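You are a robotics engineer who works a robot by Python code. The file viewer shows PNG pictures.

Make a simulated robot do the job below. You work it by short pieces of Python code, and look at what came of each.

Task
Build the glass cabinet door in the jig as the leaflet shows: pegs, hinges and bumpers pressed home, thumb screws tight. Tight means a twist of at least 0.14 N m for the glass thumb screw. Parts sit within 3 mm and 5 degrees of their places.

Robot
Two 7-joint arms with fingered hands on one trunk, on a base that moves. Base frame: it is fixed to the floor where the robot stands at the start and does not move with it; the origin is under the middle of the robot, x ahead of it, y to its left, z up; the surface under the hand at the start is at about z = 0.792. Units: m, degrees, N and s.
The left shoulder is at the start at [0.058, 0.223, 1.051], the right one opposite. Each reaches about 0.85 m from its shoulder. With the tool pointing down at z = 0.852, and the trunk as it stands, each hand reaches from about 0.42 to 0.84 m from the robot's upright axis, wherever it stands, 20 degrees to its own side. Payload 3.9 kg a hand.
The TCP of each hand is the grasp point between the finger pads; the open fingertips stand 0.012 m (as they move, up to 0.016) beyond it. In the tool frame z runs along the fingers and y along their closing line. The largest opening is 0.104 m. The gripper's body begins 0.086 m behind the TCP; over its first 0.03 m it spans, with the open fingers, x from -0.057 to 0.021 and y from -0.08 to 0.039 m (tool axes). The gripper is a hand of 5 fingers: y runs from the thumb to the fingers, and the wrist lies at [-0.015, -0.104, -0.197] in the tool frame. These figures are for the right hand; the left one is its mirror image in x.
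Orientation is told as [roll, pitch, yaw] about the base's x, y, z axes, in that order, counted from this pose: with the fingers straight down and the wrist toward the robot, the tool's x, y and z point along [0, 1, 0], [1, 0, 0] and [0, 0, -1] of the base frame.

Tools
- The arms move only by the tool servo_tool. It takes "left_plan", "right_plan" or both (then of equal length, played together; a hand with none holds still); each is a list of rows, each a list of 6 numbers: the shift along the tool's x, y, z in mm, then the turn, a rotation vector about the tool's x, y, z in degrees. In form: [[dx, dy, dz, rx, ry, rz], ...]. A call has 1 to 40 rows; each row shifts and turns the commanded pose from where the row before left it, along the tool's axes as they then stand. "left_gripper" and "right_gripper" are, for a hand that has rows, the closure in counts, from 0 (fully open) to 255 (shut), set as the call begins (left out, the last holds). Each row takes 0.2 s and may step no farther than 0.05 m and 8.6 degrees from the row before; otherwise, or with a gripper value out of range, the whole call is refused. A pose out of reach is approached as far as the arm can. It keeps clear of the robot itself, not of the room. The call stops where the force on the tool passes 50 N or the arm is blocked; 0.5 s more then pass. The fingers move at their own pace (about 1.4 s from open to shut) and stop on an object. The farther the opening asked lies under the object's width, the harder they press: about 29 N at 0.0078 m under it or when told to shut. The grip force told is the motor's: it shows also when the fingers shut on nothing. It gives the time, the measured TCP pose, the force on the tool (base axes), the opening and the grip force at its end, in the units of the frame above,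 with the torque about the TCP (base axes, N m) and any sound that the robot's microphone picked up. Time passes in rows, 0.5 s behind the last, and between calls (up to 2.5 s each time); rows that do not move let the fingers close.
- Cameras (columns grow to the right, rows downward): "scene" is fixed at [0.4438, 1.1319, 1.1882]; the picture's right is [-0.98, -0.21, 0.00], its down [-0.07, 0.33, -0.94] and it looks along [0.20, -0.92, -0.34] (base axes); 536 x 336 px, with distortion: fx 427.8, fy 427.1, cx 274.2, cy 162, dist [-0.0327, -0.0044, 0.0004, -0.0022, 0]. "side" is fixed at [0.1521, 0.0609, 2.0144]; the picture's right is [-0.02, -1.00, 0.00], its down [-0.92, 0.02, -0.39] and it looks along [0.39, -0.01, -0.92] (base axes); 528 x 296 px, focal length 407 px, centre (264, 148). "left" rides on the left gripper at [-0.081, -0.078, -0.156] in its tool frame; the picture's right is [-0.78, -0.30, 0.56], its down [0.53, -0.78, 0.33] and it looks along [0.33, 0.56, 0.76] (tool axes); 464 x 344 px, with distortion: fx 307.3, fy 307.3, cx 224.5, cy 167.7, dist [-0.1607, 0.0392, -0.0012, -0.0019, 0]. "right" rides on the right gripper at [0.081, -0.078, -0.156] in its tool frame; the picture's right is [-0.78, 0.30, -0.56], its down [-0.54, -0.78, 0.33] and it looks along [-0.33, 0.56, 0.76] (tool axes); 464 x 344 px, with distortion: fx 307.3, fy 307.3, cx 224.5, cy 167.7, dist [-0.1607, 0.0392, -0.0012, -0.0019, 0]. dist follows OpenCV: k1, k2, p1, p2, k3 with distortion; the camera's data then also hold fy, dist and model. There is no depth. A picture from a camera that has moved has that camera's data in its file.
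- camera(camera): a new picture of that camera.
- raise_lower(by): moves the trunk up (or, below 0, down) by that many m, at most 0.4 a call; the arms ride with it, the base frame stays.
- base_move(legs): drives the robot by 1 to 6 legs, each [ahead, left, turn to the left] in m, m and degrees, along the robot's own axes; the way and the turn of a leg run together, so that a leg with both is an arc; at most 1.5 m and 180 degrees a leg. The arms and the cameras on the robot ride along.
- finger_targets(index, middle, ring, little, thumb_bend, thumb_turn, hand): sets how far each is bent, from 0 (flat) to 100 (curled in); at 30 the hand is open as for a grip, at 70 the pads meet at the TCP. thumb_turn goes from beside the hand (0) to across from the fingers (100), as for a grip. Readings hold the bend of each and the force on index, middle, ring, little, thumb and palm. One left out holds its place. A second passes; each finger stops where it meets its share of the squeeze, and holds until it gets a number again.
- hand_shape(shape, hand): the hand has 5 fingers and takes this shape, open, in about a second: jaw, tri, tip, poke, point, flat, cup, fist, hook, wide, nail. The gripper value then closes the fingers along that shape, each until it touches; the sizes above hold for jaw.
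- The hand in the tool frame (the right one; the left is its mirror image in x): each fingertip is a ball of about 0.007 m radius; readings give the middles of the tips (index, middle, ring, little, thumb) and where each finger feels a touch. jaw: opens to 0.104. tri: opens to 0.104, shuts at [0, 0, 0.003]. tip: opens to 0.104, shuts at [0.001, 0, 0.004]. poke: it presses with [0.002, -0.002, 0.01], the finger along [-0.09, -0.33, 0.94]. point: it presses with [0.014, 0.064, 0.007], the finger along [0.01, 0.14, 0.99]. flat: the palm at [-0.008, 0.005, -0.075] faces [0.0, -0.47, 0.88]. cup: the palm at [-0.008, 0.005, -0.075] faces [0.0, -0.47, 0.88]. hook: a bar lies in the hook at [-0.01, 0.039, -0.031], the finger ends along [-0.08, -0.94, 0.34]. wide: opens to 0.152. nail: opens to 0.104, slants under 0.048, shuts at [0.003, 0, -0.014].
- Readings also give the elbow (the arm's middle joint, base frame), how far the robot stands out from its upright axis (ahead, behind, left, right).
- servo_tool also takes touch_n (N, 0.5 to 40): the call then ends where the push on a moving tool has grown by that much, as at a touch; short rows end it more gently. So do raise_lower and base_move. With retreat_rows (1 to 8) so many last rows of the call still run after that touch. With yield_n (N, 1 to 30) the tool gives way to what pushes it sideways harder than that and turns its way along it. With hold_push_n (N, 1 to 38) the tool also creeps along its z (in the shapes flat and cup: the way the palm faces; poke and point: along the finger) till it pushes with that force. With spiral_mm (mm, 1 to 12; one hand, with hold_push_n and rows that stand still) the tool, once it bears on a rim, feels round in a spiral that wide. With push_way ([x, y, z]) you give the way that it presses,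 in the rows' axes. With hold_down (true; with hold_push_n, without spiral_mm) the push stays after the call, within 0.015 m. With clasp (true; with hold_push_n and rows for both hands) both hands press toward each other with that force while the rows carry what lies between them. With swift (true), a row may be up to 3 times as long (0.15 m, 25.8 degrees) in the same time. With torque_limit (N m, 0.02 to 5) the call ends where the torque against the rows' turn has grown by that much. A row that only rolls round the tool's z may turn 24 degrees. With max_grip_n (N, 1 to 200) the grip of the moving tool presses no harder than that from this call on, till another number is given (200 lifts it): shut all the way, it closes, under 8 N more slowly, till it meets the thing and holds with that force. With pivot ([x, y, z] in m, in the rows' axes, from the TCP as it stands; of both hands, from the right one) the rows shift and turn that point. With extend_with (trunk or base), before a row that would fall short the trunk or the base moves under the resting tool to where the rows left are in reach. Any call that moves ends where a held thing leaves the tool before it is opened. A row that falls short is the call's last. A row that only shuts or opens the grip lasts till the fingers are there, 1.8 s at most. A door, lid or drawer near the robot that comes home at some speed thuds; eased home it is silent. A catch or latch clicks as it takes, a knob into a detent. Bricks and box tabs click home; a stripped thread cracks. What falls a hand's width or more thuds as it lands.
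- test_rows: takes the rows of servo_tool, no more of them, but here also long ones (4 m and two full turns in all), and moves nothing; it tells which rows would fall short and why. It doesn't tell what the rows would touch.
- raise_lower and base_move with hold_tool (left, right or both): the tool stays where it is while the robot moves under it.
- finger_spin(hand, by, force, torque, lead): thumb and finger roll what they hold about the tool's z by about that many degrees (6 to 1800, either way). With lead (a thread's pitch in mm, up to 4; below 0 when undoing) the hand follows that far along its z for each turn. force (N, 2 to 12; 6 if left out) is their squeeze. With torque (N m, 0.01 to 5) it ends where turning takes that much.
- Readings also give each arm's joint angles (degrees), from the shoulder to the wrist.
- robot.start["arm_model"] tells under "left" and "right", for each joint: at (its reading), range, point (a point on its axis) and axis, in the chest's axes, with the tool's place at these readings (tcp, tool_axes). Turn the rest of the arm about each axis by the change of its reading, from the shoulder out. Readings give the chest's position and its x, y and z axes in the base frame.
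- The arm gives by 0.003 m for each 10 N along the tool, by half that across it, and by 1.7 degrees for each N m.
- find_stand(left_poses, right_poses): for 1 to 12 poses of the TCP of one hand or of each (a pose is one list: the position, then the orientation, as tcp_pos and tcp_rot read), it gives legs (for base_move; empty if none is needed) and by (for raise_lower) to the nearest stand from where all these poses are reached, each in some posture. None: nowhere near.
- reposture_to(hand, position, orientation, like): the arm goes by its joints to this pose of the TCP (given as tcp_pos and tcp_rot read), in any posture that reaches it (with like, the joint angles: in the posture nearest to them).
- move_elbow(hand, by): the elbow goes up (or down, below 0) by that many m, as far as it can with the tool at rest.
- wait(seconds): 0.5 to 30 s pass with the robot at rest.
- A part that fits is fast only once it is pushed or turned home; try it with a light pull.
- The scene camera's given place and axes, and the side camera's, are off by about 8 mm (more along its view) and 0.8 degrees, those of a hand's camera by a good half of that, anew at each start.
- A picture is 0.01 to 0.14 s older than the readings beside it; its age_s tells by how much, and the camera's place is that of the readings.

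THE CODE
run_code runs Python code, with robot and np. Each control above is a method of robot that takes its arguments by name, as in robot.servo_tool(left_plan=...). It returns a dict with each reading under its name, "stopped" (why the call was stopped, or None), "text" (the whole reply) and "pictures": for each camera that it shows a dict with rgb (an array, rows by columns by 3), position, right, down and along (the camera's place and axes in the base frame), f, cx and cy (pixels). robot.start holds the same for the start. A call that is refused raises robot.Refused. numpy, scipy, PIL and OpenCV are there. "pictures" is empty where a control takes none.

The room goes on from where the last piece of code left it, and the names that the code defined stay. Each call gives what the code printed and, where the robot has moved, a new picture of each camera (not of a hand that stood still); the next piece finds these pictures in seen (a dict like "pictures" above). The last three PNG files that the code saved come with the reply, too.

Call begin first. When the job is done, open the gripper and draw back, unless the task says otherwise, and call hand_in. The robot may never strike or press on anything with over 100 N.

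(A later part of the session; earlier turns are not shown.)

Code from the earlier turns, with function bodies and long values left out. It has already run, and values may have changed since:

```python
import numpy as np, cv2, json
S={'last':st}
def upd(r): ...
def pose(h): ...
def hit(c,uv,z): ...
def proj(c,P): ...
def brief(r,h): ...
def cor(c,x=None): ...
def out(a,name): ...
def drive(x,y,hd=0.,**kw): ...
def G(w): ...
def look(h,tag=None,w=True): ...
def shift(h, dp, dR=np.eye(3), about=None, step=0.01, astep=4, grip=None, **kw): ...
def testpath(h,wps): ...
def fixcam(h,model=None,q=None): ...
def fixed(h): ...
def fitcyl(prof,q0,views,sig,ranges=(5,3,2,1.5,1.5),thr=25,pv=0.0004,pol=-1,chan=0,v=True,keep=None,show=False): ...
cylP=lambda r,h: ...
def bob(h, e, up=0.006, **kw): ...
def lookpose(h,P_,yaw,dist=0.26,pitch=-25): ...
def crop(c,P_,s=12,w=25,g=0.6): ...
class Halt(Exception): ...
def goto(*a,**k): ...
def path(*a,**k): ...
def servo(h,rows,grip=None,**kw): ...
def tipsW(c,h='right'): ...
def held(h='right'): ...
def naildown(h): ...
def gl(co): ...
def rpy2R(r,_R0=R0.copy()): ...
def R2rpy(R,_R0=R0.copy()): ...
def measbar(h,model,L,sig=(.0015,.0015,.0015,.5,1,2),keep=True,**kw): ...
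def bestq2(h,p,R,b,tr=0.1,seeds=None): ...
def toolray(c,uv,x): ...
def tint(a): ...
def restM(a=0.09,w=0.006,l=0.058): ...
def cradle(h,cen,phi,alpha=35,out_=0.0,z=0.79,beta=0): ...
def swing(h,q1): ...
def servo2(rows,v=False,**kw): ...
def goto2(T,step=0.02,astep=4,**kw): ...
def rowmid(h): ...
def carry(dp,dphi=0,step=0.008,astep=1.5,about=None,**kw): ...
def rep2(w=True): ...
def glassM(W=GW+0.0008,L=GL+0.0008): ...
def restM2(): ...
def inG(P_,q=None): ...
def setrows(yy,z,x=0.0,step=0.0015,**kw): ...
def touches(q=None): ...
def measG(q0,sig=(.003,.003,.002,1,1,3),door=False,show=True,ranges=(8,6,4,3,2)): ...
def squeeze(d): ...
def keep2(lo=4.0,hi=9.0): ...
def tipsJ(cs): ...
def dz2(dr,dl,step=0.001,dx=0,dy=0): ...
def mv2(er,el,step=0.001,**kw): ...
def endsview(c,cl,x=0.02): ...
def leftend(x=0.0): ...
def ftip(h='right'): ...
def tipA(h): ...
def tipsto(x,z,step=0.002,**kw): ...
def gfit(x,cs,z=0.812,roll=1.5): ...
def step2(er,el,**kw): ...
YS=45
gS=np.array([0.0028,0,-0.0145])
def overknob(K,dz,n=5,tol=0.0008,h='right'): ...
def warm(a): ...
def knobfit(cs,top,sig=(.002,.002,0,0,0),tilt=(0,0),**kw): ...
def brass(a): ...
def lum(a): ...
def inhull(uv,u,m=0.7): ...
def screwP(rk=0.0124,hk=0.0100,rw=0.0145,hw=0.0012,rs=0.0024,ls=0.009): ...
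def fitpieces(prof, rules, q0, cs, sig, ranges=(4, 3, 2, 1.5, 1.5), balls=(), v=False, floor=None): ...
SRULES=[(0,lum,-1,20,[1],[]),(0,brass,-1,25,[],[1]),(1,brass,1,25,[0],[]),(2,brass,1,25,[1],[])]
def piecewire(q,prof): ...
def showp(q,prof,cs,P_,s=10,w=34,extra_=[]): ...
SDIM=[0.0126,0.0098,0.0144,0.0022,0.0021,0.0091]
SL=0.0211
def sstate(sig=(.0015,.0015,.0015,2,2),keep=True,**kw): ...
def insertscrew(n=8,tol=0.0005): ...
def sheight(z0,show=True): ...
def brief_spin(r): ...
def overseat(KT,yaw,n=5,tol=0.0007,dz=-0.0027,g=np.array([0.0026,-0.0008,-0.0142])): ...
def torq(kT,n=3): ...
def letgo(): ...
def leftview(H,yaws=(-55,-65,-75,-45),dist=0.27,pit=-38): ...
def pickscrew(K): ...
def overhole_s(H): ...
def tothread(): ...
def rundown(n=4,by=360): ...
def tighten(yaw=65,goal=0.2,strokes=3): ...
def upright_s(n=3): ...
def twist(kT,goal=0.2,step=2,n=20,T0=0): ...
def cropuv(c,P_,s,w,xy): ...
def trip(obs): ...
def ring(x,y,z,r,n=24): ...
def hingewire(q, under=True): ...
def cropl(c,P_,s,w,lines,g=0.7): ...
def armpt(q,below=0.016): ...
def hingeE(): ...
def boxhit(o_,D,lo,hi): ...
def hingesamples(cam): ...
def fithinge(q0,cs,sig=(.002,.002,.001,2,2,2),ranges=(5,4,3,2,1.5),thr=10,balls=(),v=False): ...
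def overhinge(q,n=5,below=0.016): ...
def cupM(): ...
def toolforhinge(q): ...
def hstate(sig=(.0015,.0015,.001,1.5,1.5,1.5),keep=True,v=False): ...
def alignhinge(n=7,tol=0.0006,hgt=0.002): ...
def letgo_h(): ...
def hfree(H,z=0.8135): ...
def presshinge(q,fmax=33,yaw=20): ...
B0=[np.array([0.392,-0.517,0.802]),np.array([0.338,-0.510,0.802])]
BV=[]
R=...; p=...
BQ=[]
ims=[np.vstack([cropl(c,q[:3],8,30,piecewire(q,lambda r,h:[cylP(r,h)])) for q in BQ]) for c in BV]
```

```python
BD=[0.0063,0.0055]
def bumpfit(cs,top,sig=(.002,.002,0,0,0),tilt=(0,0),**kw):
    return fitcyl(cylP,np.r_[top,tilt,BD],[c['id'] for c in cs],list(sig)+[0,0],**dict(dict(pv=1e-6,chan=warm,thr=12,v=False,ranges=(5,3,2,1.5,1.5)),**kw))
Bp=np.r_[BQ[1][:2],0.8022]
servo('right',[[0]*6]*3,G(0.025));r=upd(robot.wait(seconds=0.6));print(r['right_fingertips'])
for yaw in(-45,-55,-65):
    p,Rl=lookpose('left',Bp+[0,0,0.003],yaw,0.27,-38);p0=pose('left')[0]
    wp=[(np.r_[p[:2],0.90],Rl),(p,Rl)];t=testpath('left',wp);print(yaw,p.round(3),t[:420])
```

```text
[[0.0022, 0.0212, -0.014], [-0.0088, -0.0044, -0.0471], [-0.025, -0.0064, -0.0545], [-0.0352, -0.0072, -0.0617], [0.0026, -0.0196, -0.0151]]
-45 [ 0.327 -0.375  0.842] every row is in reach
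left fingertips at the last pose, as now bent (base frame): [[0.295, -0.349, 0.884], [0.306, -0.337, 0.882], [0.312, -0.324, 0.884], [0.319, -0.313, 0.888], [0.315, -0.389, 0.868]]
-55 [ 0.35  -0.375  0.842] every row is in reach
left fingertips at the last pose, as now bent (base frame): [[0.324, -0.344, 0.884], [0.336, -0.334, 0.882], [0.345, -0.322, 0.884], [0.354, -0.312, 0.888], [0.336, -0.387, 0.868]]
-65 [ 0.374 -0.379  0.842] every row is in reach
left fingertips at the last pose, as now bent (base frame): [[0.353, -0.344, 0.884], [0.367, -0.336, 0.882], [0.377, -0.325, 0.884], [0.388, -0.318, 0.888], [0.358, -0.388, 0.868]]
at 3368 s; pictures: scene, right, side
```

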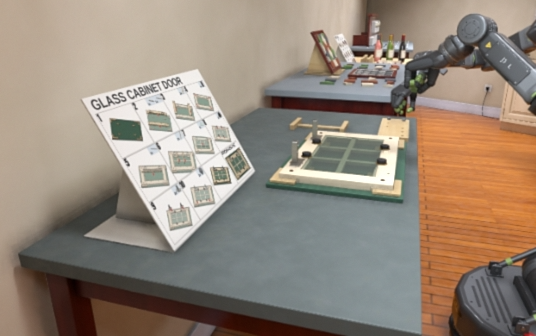

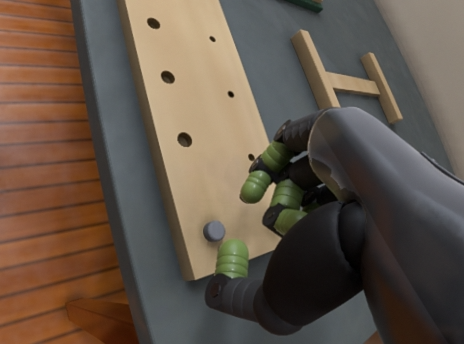

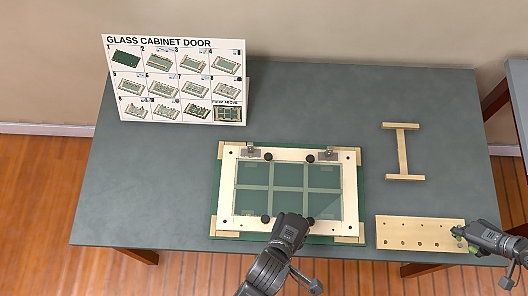

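```python
p,Rl=lookpose('left',Bp+[0,0,0.003],-48,0.27,-38)
path('left',[(np.r_[p[:2],0.90],Rl),(p,Rl)],step=0.025)
cl=fixcam('left')
def overbump(K,dz,n=5,tol=0.0006,h='right'):
    for i in range(n+1):
        c=look(h);q=bumpfit([c],K);K=q[:3];t=np.array(S['last'][h+'_fingertips']);g=np.array([0.0026,(t[0,1]+t[4,1])/2,-0.0145])
        e=K+[0,0,dz]-(c['tp']+c['tR']@g);print('  off',(c['tR'].T@e*1000).round(1))
        if (np.abs(e[:2]).max()<tol+0.0001*i and abs(e[2])<0.0015) or i==n: return c,K
        r=bob(h,e*(1 if i==0 else 0.7),up=0.004,**({'touch_n':2} if i==0 else {}))
        if r['stopped']: raise Halt(r['stopped'])
c,K=overbump(Bp,0.007)
cl=fixed('left');ql=bumpfit([cl],K,v=True)
W=lambda q:piecewire(q,lambda r,h:[cylP(r,h)])
out(np.hstack([cropl(c,K,9,40,W(np.r_[K,0,0,BD])),cropl(cl,K+[0,0,0.004],9,40,W(ql))]),'a.png')
```

```text
left pos [0.3316, -0.3712, 0.8418] rot [0.1, -37.9, -47.8] F [0.2, -0.2, -0.3] T [-0.01, 0.03, 0.07] w 0.096 gf 0.0 ff [0.0, 0.1, 0.0, 0.0, 0.0, 0.1] stopped None {}
  off [-2.   0.3 23.6]
  off [ 0.4 -1.6 -1.2]
  off [ 0.2 -0.7 -0.2]
cyl [ 0.3378 -0.5095  0.8022  0.      0.      0.0063  0.0055] [32]
at 3378 s; pictures: scene, right, left, side, a.png
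```

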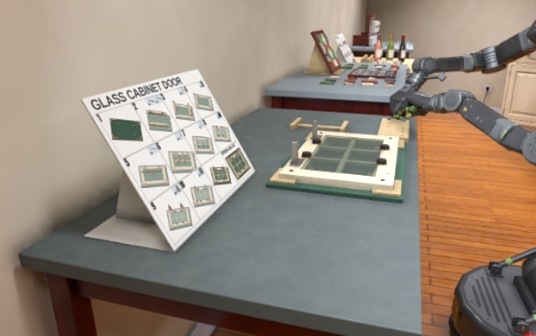

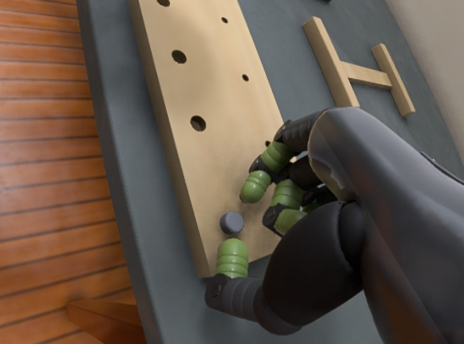

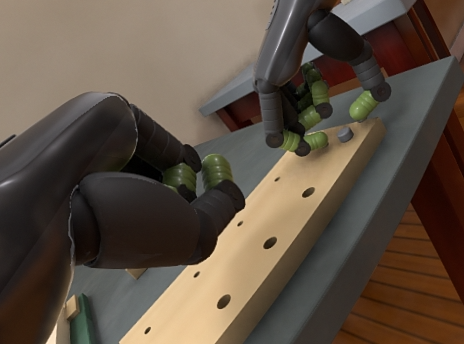

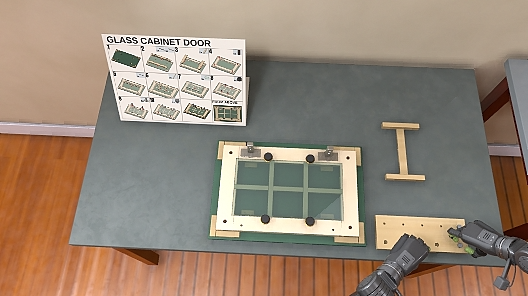

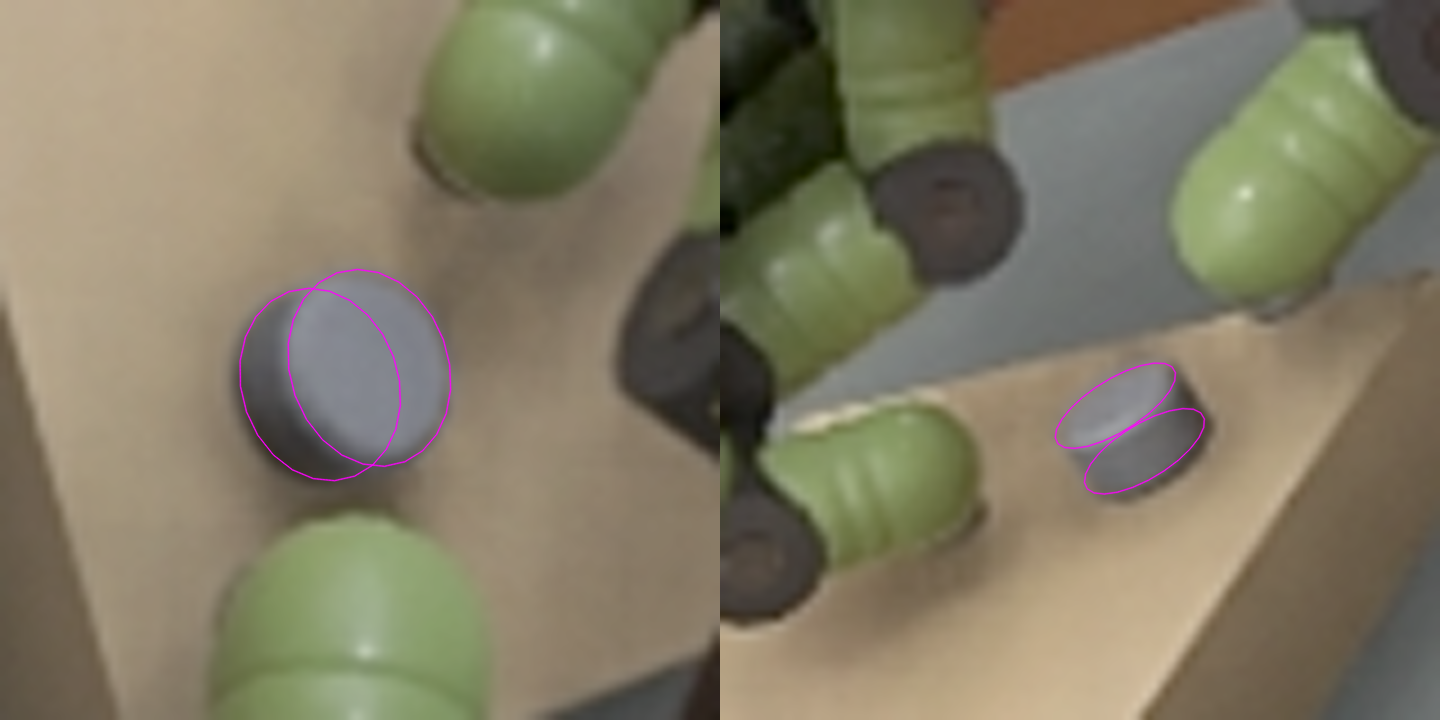

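```python
shift('right',[0,0,-0.002],step=0.001)
naildown('right')
c=look('right');q=bumpfit([c],K);d=c['tR'].T@(q[:3]-c['tp']);print('bumper in tool',(d*1000).round(1),S['last']['right_fingertips'],[t_.round(4) for t_ in tipsW(c)])
cl=fixed('left')
out(np.hstack([cropl(c,K,9,40,W(q)),cropl(cl,K+[0,0,0.004],9,40,[])]),'a.png')
```

```text
down [0.3399, -0.5141, 0.7894] [0.31, 0.24, 0.93] [1.7, 0.0, 0.1, 0.1, 0.0, 0.0] [[0.0065, 0.0165, -0.0067], None, None, None, None]
bumper in tool [  2.1   1.4 -12.4] [[0.0023, 0.0196, -0.0135], [-0.0088, -0.0044, -0.0471], [-0.025, -0.0064, -0.0545], [-0.0352, -0.0072, -0.0617], [0.0026, -0.0196, -0.0151]] [array([ 0.3519, -0.4985,  0.8033]), array([ 0.3238, -0.5258,  0.8049])]
at 3386 s; pictures: scene, right, side, a.png
```

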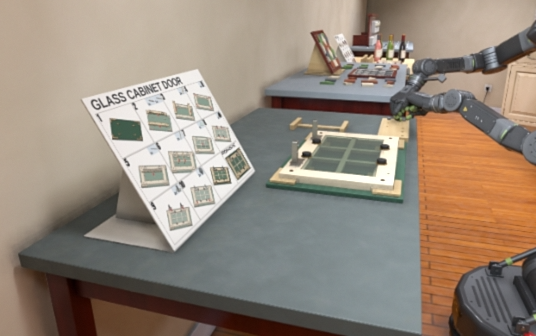

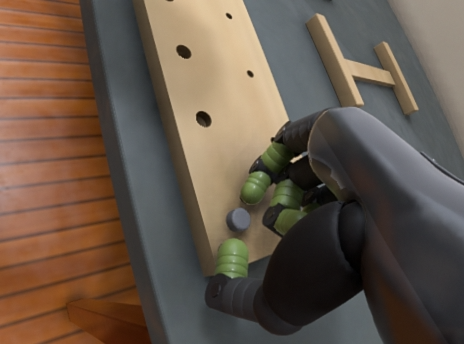

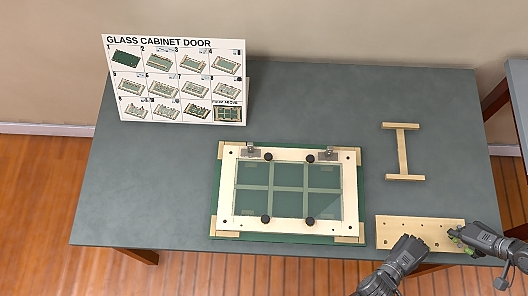

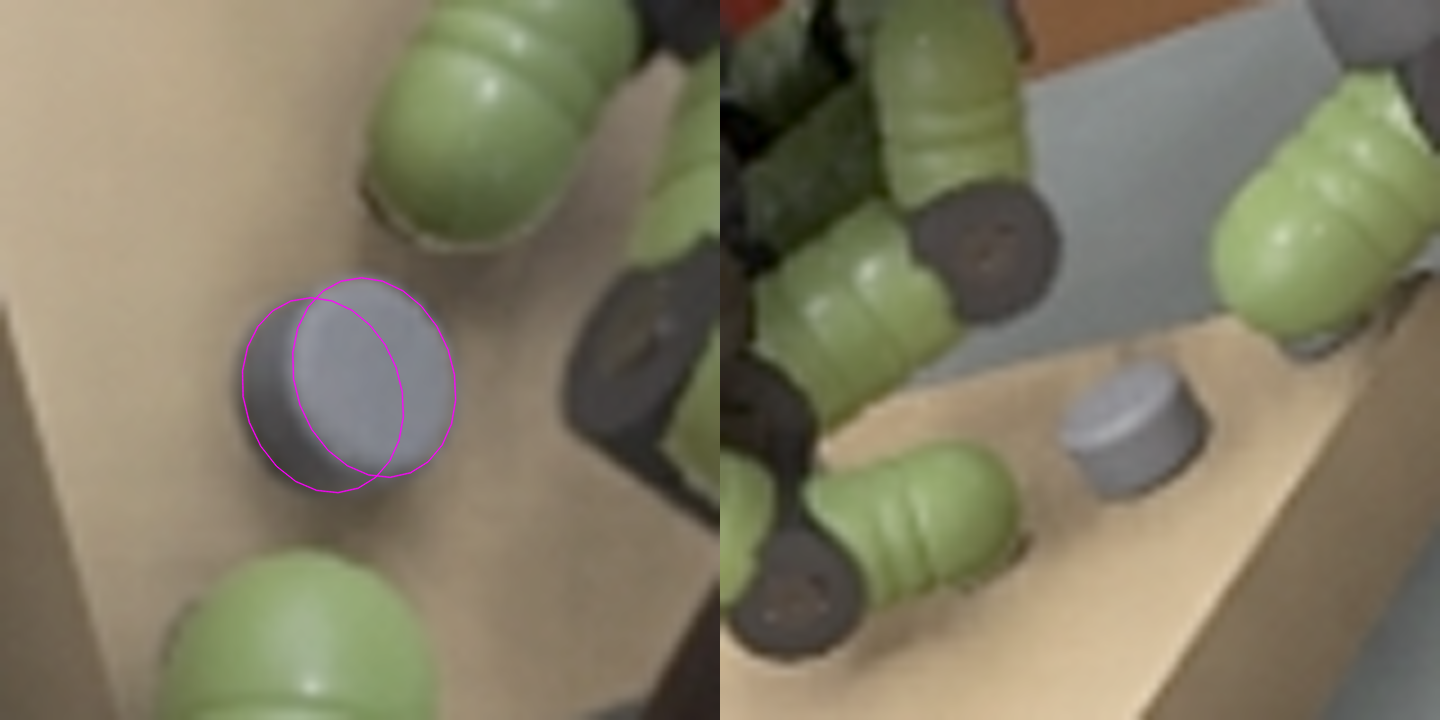

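```python
r=servo('right',[[0]*6]*6,255,max_grip_n=5,hold_push_n=3);brief(r,'right')
r=upd(robot.wait(seconds=0.8));brief(r,'right');print(r['right_fingertips'],r.get('right_touch'))
c=look('right');cl=fixed('left');print([t_.round(4) for t_ in tipsW(c)])
out(np.hstack([cropl(c,K,9,40,[]),cropl(cl,K+[0,0,0.004],9,40,[])]),'a.png')
```

```text
right pos [0.3396, -0.5134, 0.7889] rot [0.0, -0.1, 44.7] F [1.1, -0.1, 3.4] T [0.04, 0.02, -0.01] w 0.0091 gf 5.3 ff [6.4, 0.0, 0.1, 0.0, 4.2, 0.0] stopped None {}
right pos [0.3396, -0.5135, 0.7889] rot [0.0, -0.1, 44.7] F [1.8, 0.6, 3.2] T [0.02, 0.0, 0.02] w 0.0091 gf 4.7 ff [6.2, 0.0, 0.0, 0.0, 4.3, 0.0] stopped None {}
[[0.0039, 0.0104, -0.0139], [-0.0087, -0.0028, -0.0565], [-0.0252, -0.0057, -0.0642], [-0.0367, -0.0078, -0.069], [0.0034, -0.0129, -0.0159]] [[0.0043, 0.0072, -0.0107], None, None, None, [0.0017, -0.0076, -0.0147]]
[array([ 0.3446, -0.5032,  0.8028]), array([ 0.3284, -0.5199,  0.8048])]
at 3390 s; pictures: scene, right, side, a.png
```

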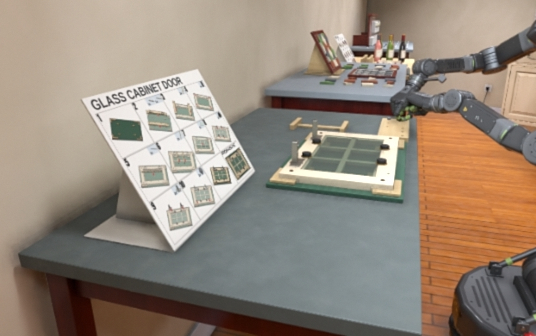

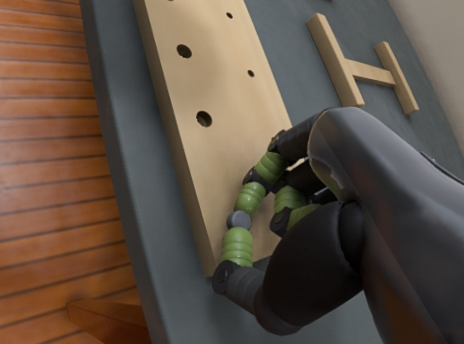

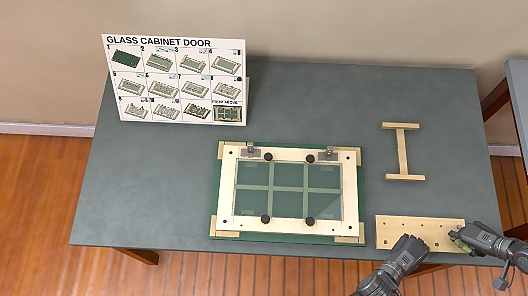

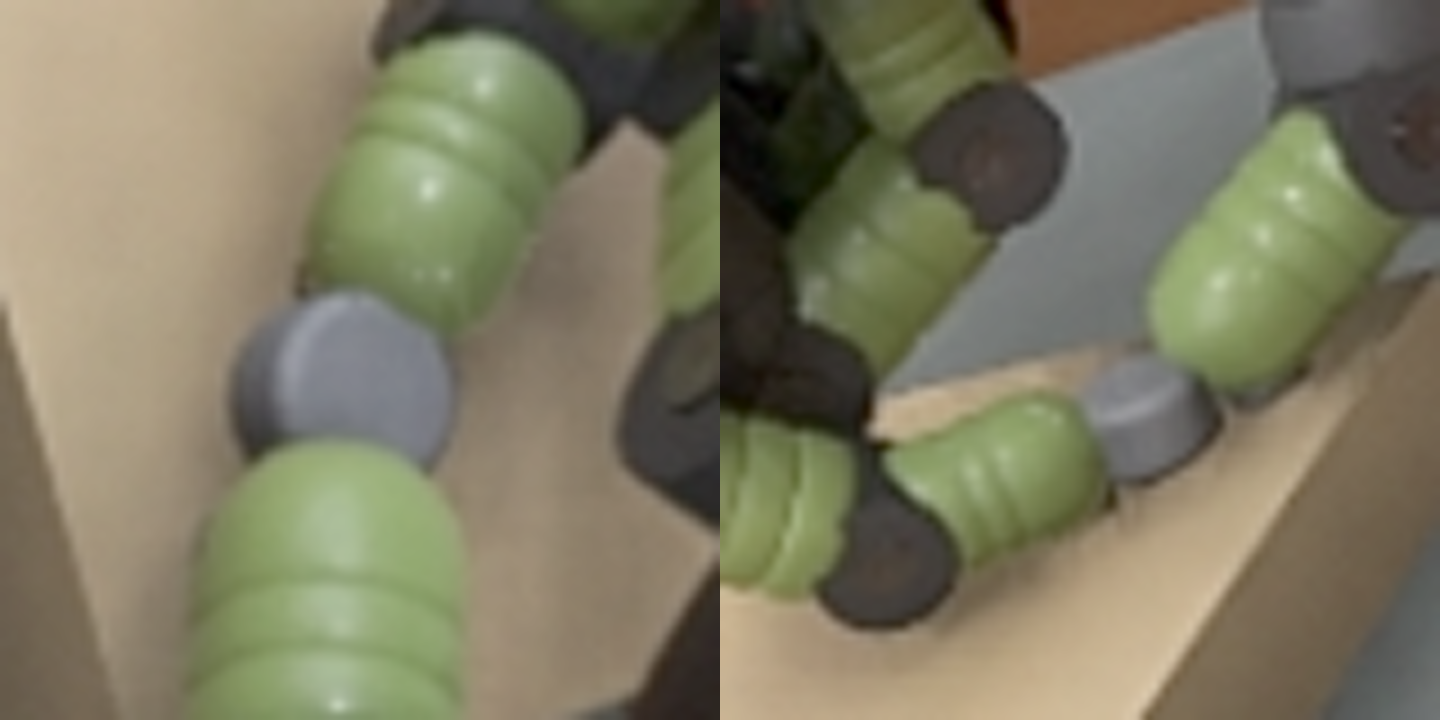

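```python
r=shift('right',[0,0,0.005],step=0.001);r=upd(robot.wait(seconds=1.5));brief(r,'right');print(r['right_fingertips'],r.get('right_touch'))
c=look('right');cl=fixed('left');im1=np.hstack([cropl(c,K+[0,0,0.003],8,40,[]),cropl(cl,K+[0,0,0.004],8,40,[])])
r=upd(robot.wait(seconds=3));brief(r,'right');print(r['right_fingertips'],r.get('right_touch'))
c=look('right');cl=fixed('left');im2=np.hstack([cropl(c,K+[0,0,0.003],8,40,[]),cropl(cl,K+[0,0,0.004],8,40,[])])
out(np.vstack([im1,im2]),'a.png')
```

```text
right pos [0.3404, -0.5147, 0.7917] rot [0.0, -0.1, 44.7] F [-0.5, 0.0, 1.2] T [-0.01, 0.02, 0.0] w 0.0067 gf 4.6 ff [4.1, 0.0, 0.1, 0.0, 3.7, 0.1] stopped None {}
[[0.0042, 0.0098, -0.0133], [-0.0087, -0.0028, -0.0565], [-0.0246, -0.0049, -0.0646], [-0.0367, -0.0078, -0.069], [0.0023, -0.0126, -0.0142]] [[0.0024, 0.0054, -0.0104], None, None, None, [0.0026, -0.008, -0.0102]]
right pos [0.3402, -0.5147, 0.7916] rot [0.0, 0.0, 44.7] F [-0.4, 0.5, 1.9] T [-0.03, -0.03, 0.0] w 0.0067 gf 5.1 ff [4.1, 0.0, 0.0, 0.0, 3.8, 0.0] stopped None {}
[[0.0042, 0.0098, -0.0133], [-0.0087, -0.0028, -0.0565], [-0.0246, -0.0049, -0.0646], [-0.0367, -0.0078, -0.069], [0.0023, -0.0126, -0.0142]] [[0.0032, 0.0042, -0.0114], None, None, None, [0.0029, -0.0071, -0.0112]]
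at 3397 s; pictures: scene, right, side, a.png
```

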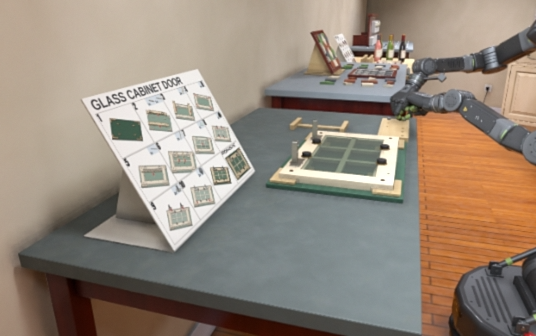

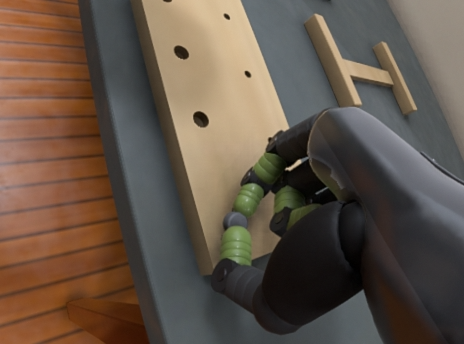

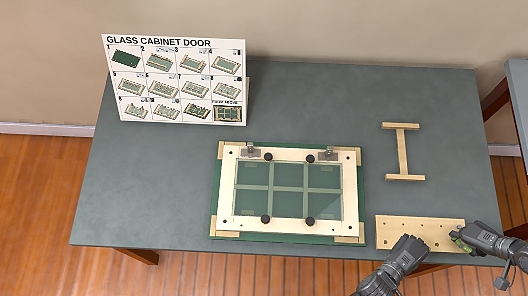

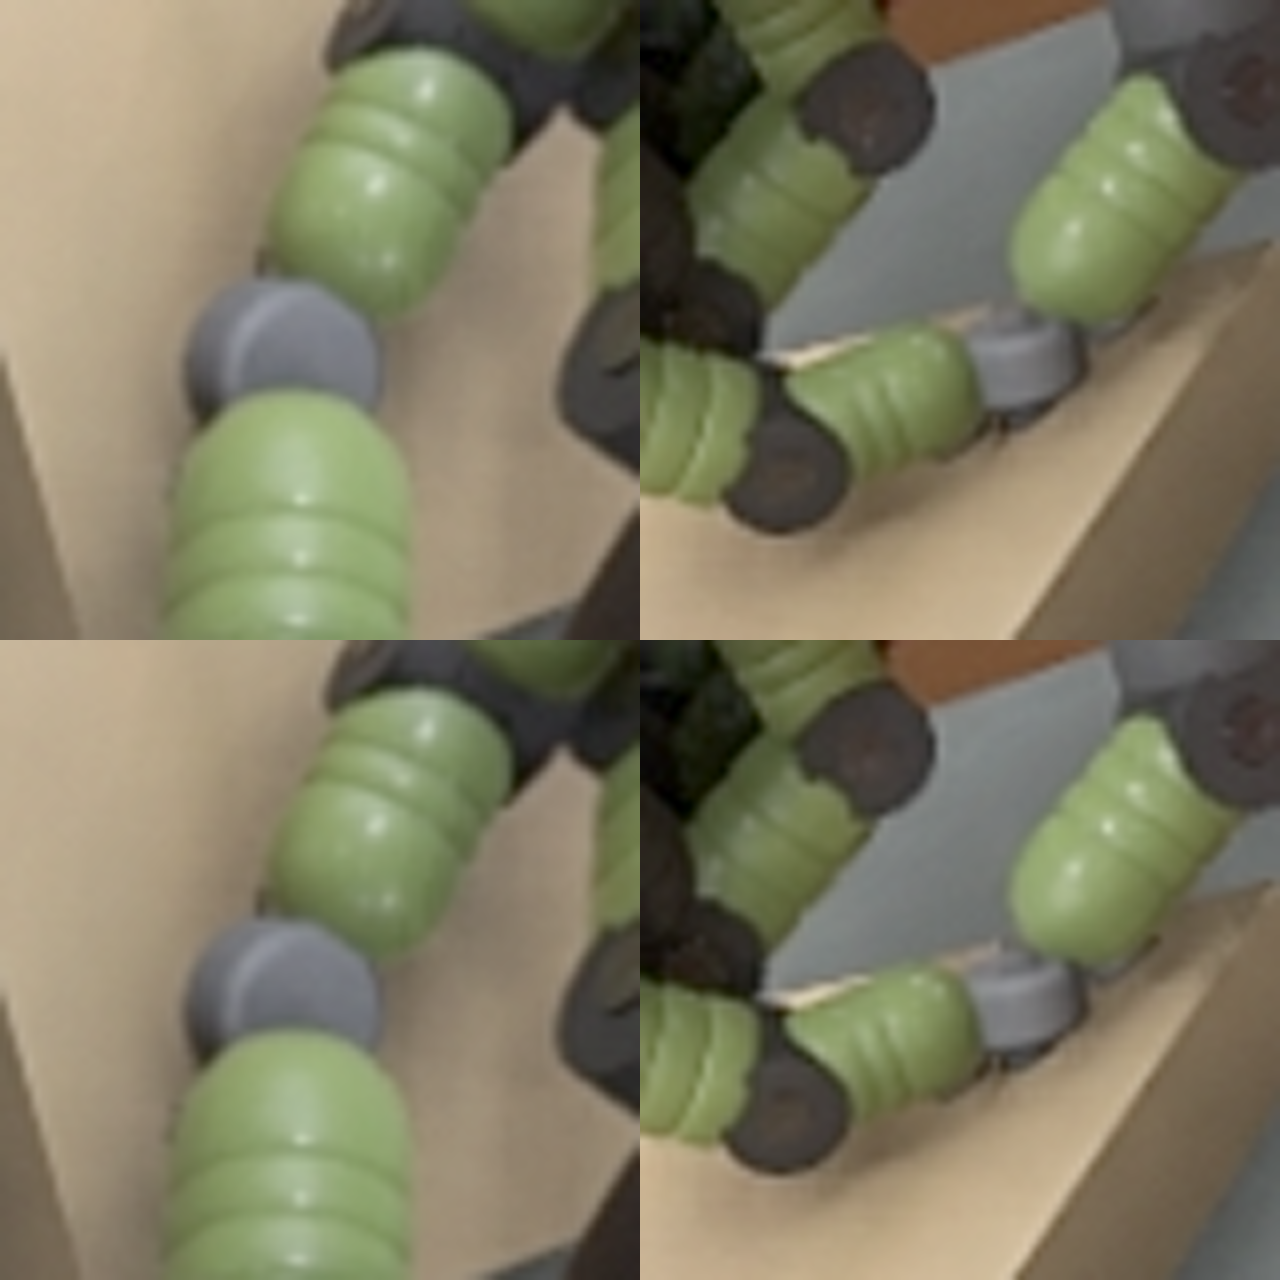

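```python
r=shift('right',[0,0,-0.003],step=0.001)
r=servo('right',[[0]*6]*2,G(0.025));r=upd(robot.wait(seconds=0.8));brief(r,'right')
r=shift('right',[0,0,0.008],step=0.002)
c=look('right');cl=fixed('left');q=bumpfit([c],K,v=True)
out(np.hstack([cropl(c,K+[0,0,0.003],8,40,W(q)),cropl(cl,K+[0,0,0.004],8,40,[])]),'a.png')
```

```text
right pos [0.3405, -0.5136, 0.7908] rot [0.0, -0.1, 44.7] F [0.3, 0.4, -1.4] T [-0.01, -0.02, -0.01] w 0.0245 gf 0.0 ff [0.1, 0.0, 0.1, 0.0, 0.0, 0.1] stopped None {}
cyl [ 0.3372 -0.5115  0.8022  0.      0.      0.0063  0.0055] [50]
at 3403 s; pictures: scene, right, side, a.png
```

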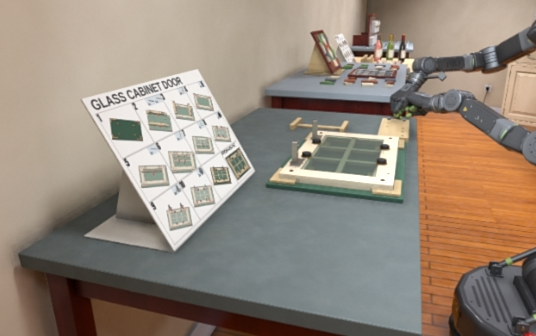

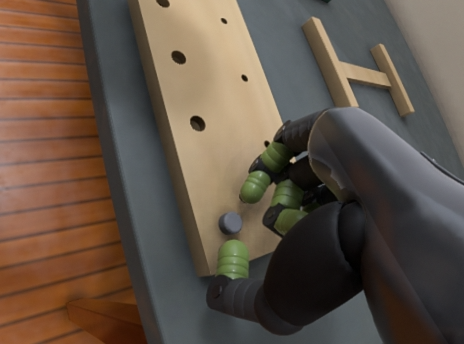

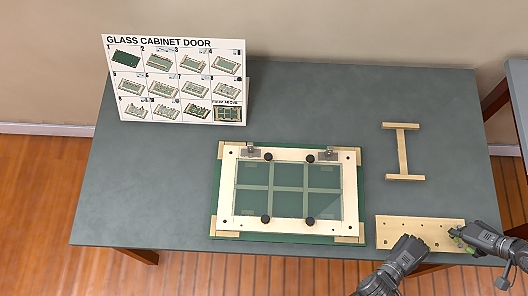

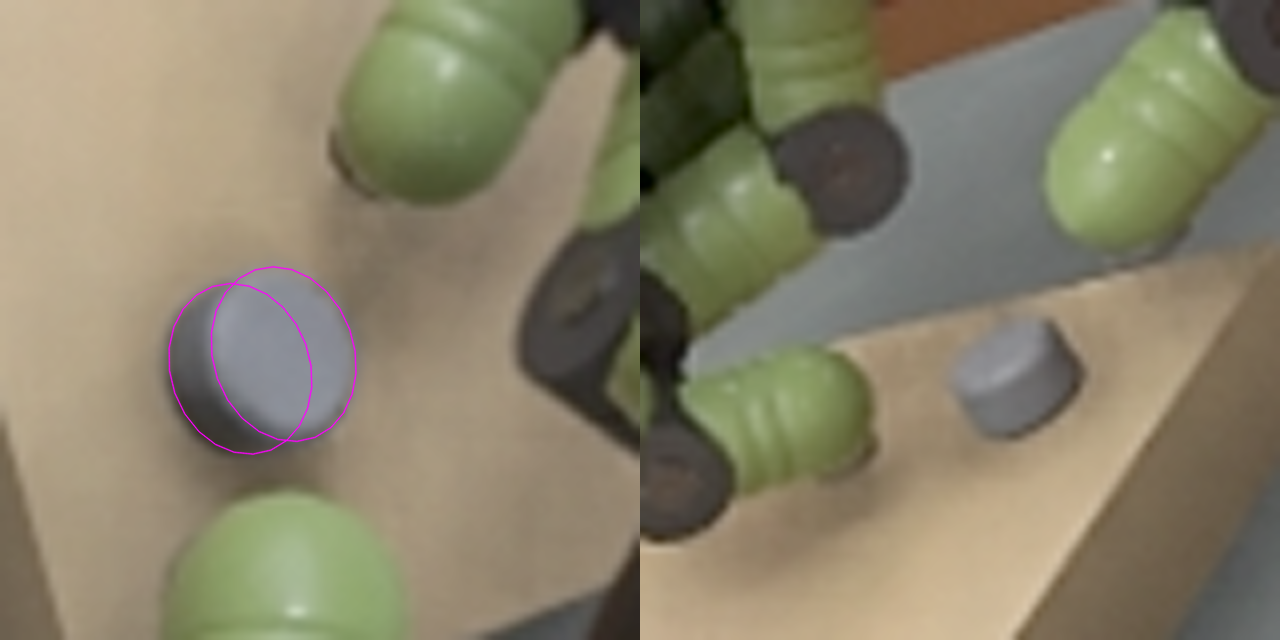

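```python
def overbump(K,dz,n=5,tol=0.0006,h='right',g=np.array([0.0031,-0.0005,-0.0145])):
    for i in range(n+1):
        c=look(h);q=bumpfit([c],K);K=q[:3]
        e=K+[0,0,dz]-(c['tp']+c['tR']@g);print('  off',(c['tR'].T@e*1000).round(1))
        if (np.abs(e[:2]).max()<tol+0.0001*i and abs(e[2])<0.0015) or i==n: return c,K
        r=bob(h,e*(1 if i==0 else 0.7),up=0.004,**({'touch_n':2} if i==0 else {}))
        if r['stopped']: raise Halt(r['stopped'])
RB=rpy2R([0,-5.5,45]);K=q[:3]
goto('right',K+[0,0,0.010]-RB@gS,RB,step=0.004,astep=2)
c,K=overbump(K,0.005)
naildown('right')
c=look('right');q=bumpfit([c],K);d=c['tR'].T@(q[:3]-c['tp']);print('bumper in tool',(d*1000).round(1),S['last']['right_fingertips'][::4],[t_.round(4) for t_ in tipsW(c)])
cl=fixed('left')
out(np.hstack([cropl(c,K,9,40,W(q)),cropl(cl,K+[0,0,0.004],9,40,[])]),'a.png')
```

```text
right pos [0.3405, -0.5097, 0.7979] rot [0.2, -5.5, 44.9] F [0.6, 0.6, -0.1] T [0.0, 0.05, -0.02] w 0.0245 gf 0.1 ff [0.0, 0.0, 0.0, 0.0, 0.0, 0.1] stopped None {}
  off [-2.2 -0.6  5.8]
  off [-0.  -1.2 -0.4]
  off [ 0.1  0.5 -0.2]
  down [0.3415, -0.5124, 0.7897] [0.76, 0.1, 1.7] [0.0, 0.0, 0.0, 0.0, 1.9, 0.0] [None, None, None, None, [-0.001, -0.0214, -0.0082]]
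bumper in tool [  3.3  -0.3 -12.5] [[0.0013, 0.0211, -0.0133], [0.0025, -0.0201, -0.015]] [array([ 0.3548, -0.4983,  0.805 ]), array([ 0.3249, -0.5266,  0.8028])]
at 3413 s; pictures: scene, right, side, a.png
```

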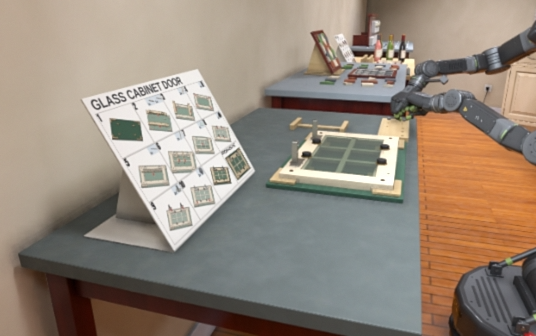

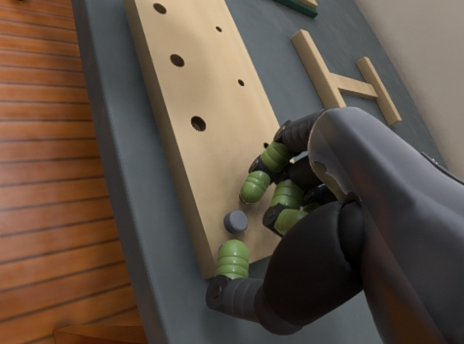

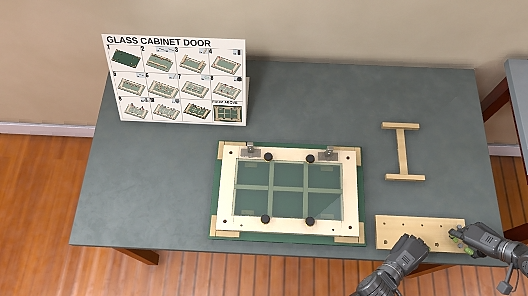

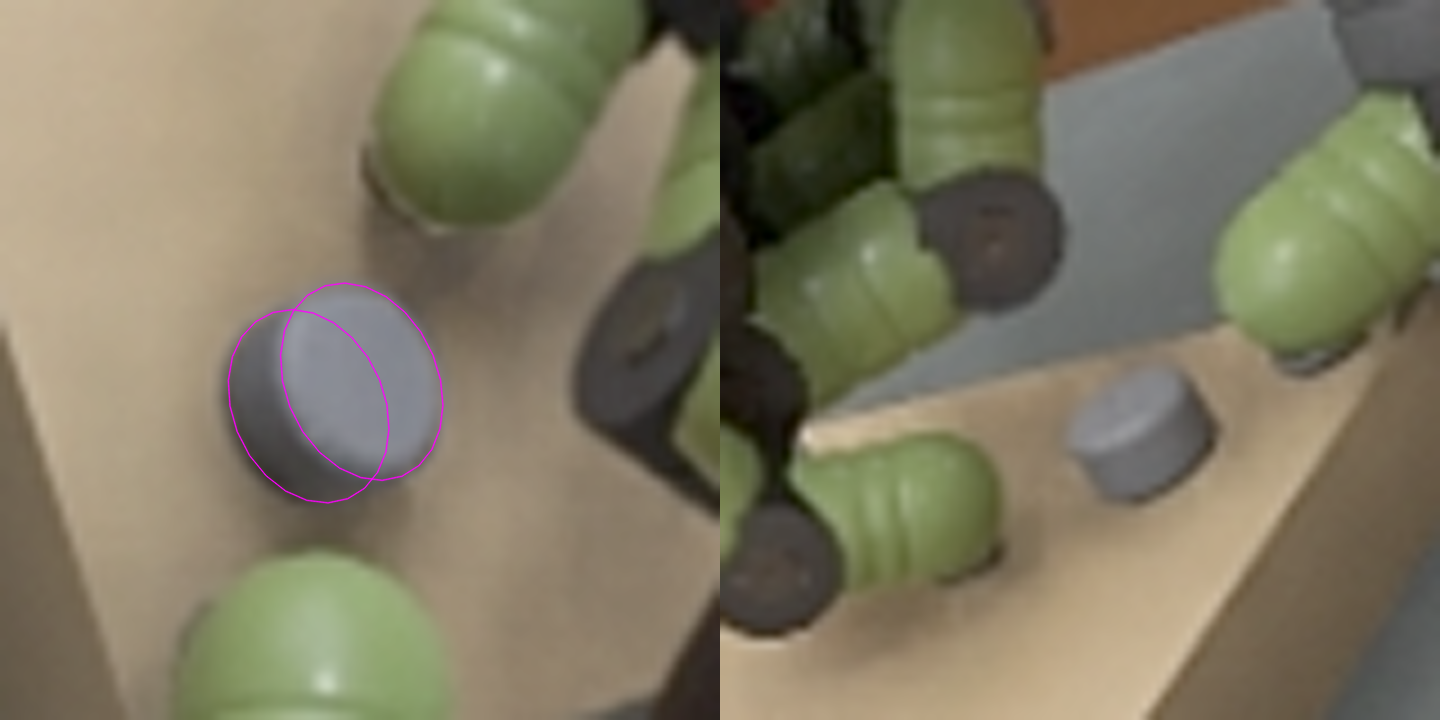

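```python
r=servo('right',[[0]*6]*6,255,max_grip_n=5,hold_push_n=4);brief(r,'right')
r=upd(robot.wait(seconds=0.5));print(r['right_fingertips'][::4],r.get('right_touch'))
c=look('right');cl=fixed('left');print([t_.round(4) for t_ in tipsW(c)])
im1=np.hstack([cropl(c,K,8,40,[]),cropl(cl,K+[0,0,0.004],8,40,[])])
r=shift('right',[0,0,0.005],step=0.0025);r=upd(robot.wait(seconds=1));brief(r,'right');print(r['right_fingertips'][::4],r.get('right_touch'))
c=look('right');cl=fixed('left');im2=np.hstack([cropl(c,K+[0,0,0.003],8,40,[]),cropl(cl,K+[0,0,0.004],8,40,[])])
out(np.vstack([im1,im2]),'a.png')
```

```text
right pos [0.3407, -0.5122, 0.7893] rot [0.1, -5.5, 44.9] F [1.3, 0.2, 3.6] T [0.0, 0.05, 0.0] w 0.0078 gf 4.9 ff [6.6, 0.0, 0.0, 0.0, 6.1, 0.0] stopped None {}
[[0.0032, 0.0099, -0.0125], [0.0016, -0.0124, -0.016]] [[0.0032, 0.0053, -0.0129], None, None, None, [0.0013, -0.0093, -0.0113]]
[array([ 0.345 , -0.5037,  0.8027]), array([ 0.3302, -0.5207,  0.8041])]
right pos [0.3396, -0.5109, 0.7915] rot [0.2, -5.3, 45.2] F [0.2, 0.3, 0.0] T [0.01, -0.06, 0.04] w 0.007 gf 5.1 ff [4.5, 0.1, 0.0, 0.0, 3.4, 0.0] stopped None {}
[[0.0032, 0.0099, -0.0125], [0.0023, -0.0131, -0.0153]] [[0.0027, 0.0053, -0.0109], None, None, None, [0.0011, -0.0079, -0.0124]]
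at 3419 s; pictures: scene, right, side, a.png
```

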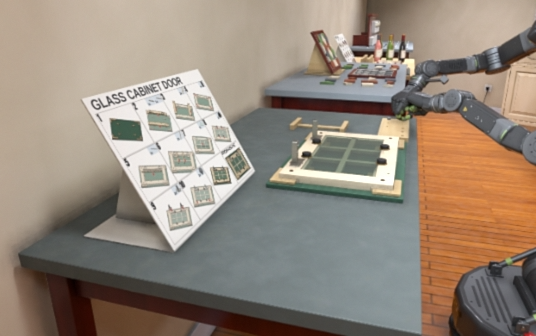

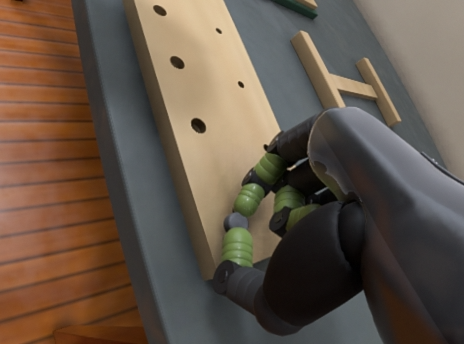

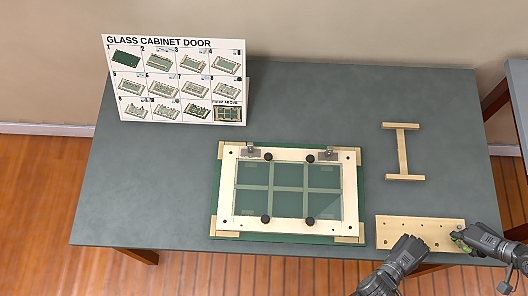

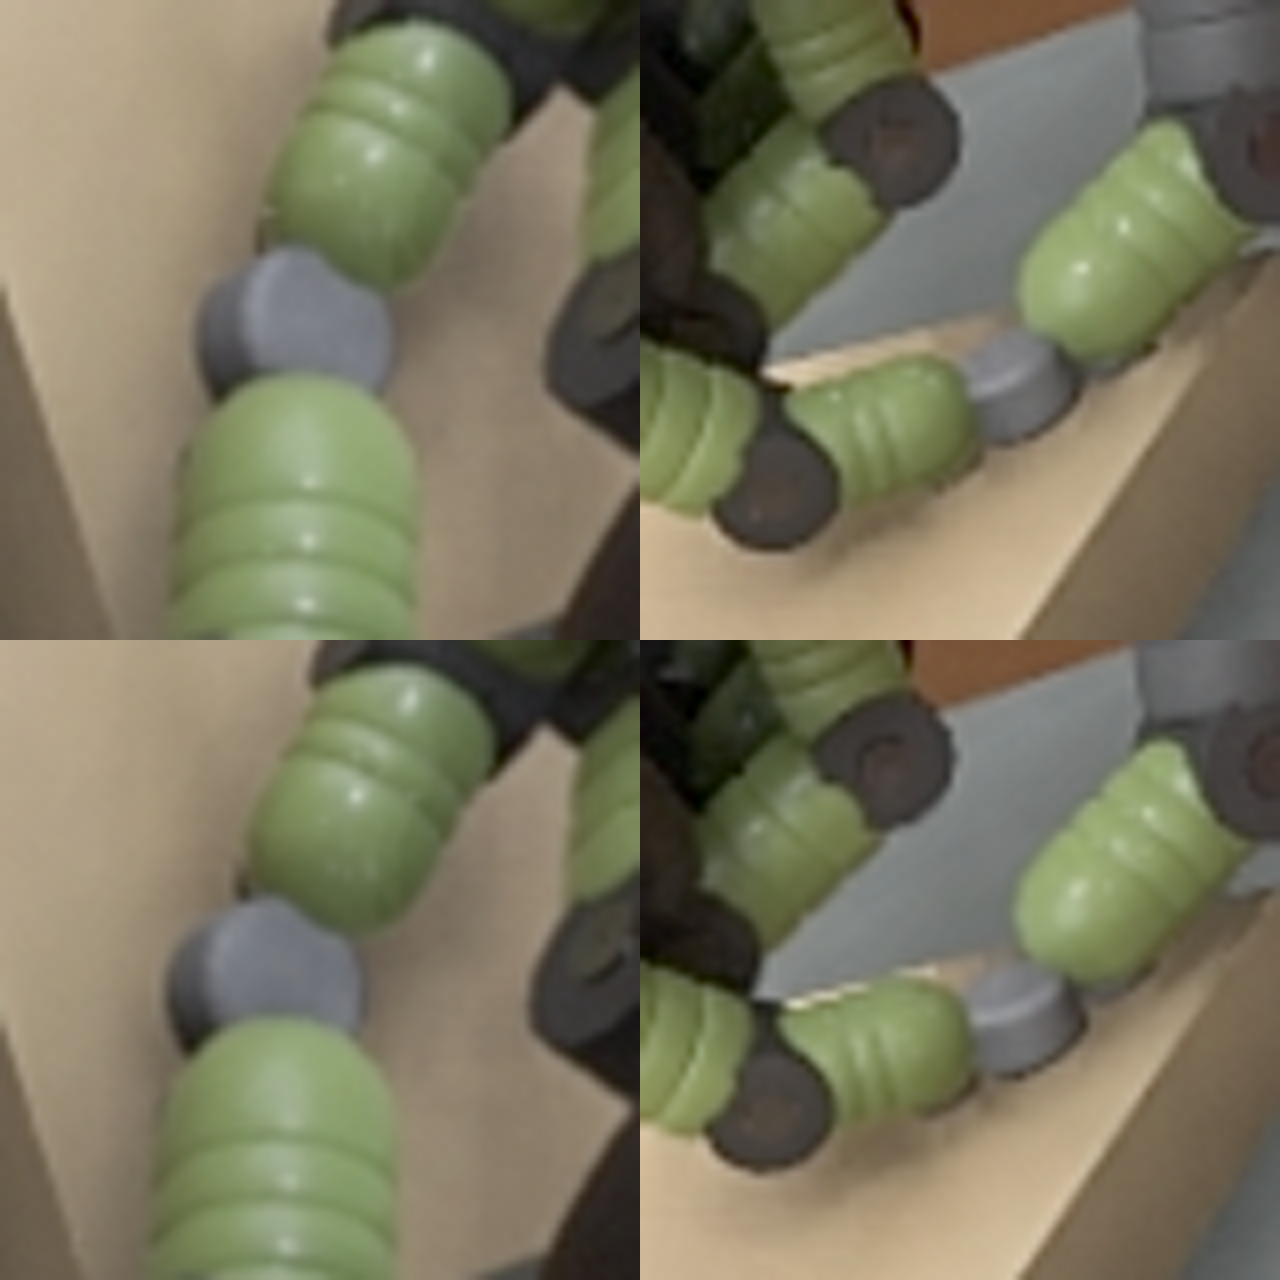

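```python
ims=[]
for i in range(3):
    r=shift('right',[0,0,0.003],step=0.0015);r=upd(robot.wait(seconds=0.6));brief(r,'right');print(r['right_fingertips'][::4],r.get('right_touch'))
    c=look('right');cl=fixed('left');m=np.mean(tipsW(c),0)-[0,0,0.005]
    ims.append(np.vstack([cropl(c,m,8,36,[]),cropl(cl,m+(ql[:3]-K),8,36,[])]))
    if not held(): break
out(np.hstack(ims),'a.png')
```

```text
right pos [0.3417, -0.513, 0.7955] rot [0.2, -5.6, 45.1] F [0.0, 0.1, -0.6] T [0.04, 0.02, 0.01] w 0.0072 gf 5.2 ff [4.5, 0.0, 0.1, 0.1, 4.6, 0.0] stopped None {}
[[0.0036, 0.0102, -0.0131], [0.0023, -0.0131, -0.0153]] [[0.0021, 0.0055, -0.008], None, None, None, [0.003, -0.0079, -0.0104]]
right pos [0.3406, -0.5118, 0.7978] rot [0.2, -5.6, 45.1] F [-0.5, -0.3, -0.4] T [0.0, 0.01, -0.04] w 0.0072 gf 4.8 ff [4.3, 0.0, 0.0, 0.1, 4.7, 0.1] stopped None {}
[[0.0036, 0.0102, -0.0131], [0.0023, -0.0131, -0.0153]] [[0.0018, 0.0049, -0.0074], None, None, None, [0.0023, -0.0084, -0.0101]]
right pos [0.3395, -0.5131, 0.8014] rot [0.2, -5.6, 45.1] F [-0.6, 0.2, -1.1] T [0.0, 0.0, 0.01] w 0.0072 gf 5.0 ff [4.4, 0.0, 0.0, 0.1, 4.7, 0.1] stopped None {}
[[0.0036, 0.0102, -0.0131], [0.0023, -0.0131, -0.0153]] [[0.0019, 0.005, -0.0075], None, None, None, [0.0027, -0.0075, -0.01]]
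at 3425 s; pictures: scene, right, side, a.png
```

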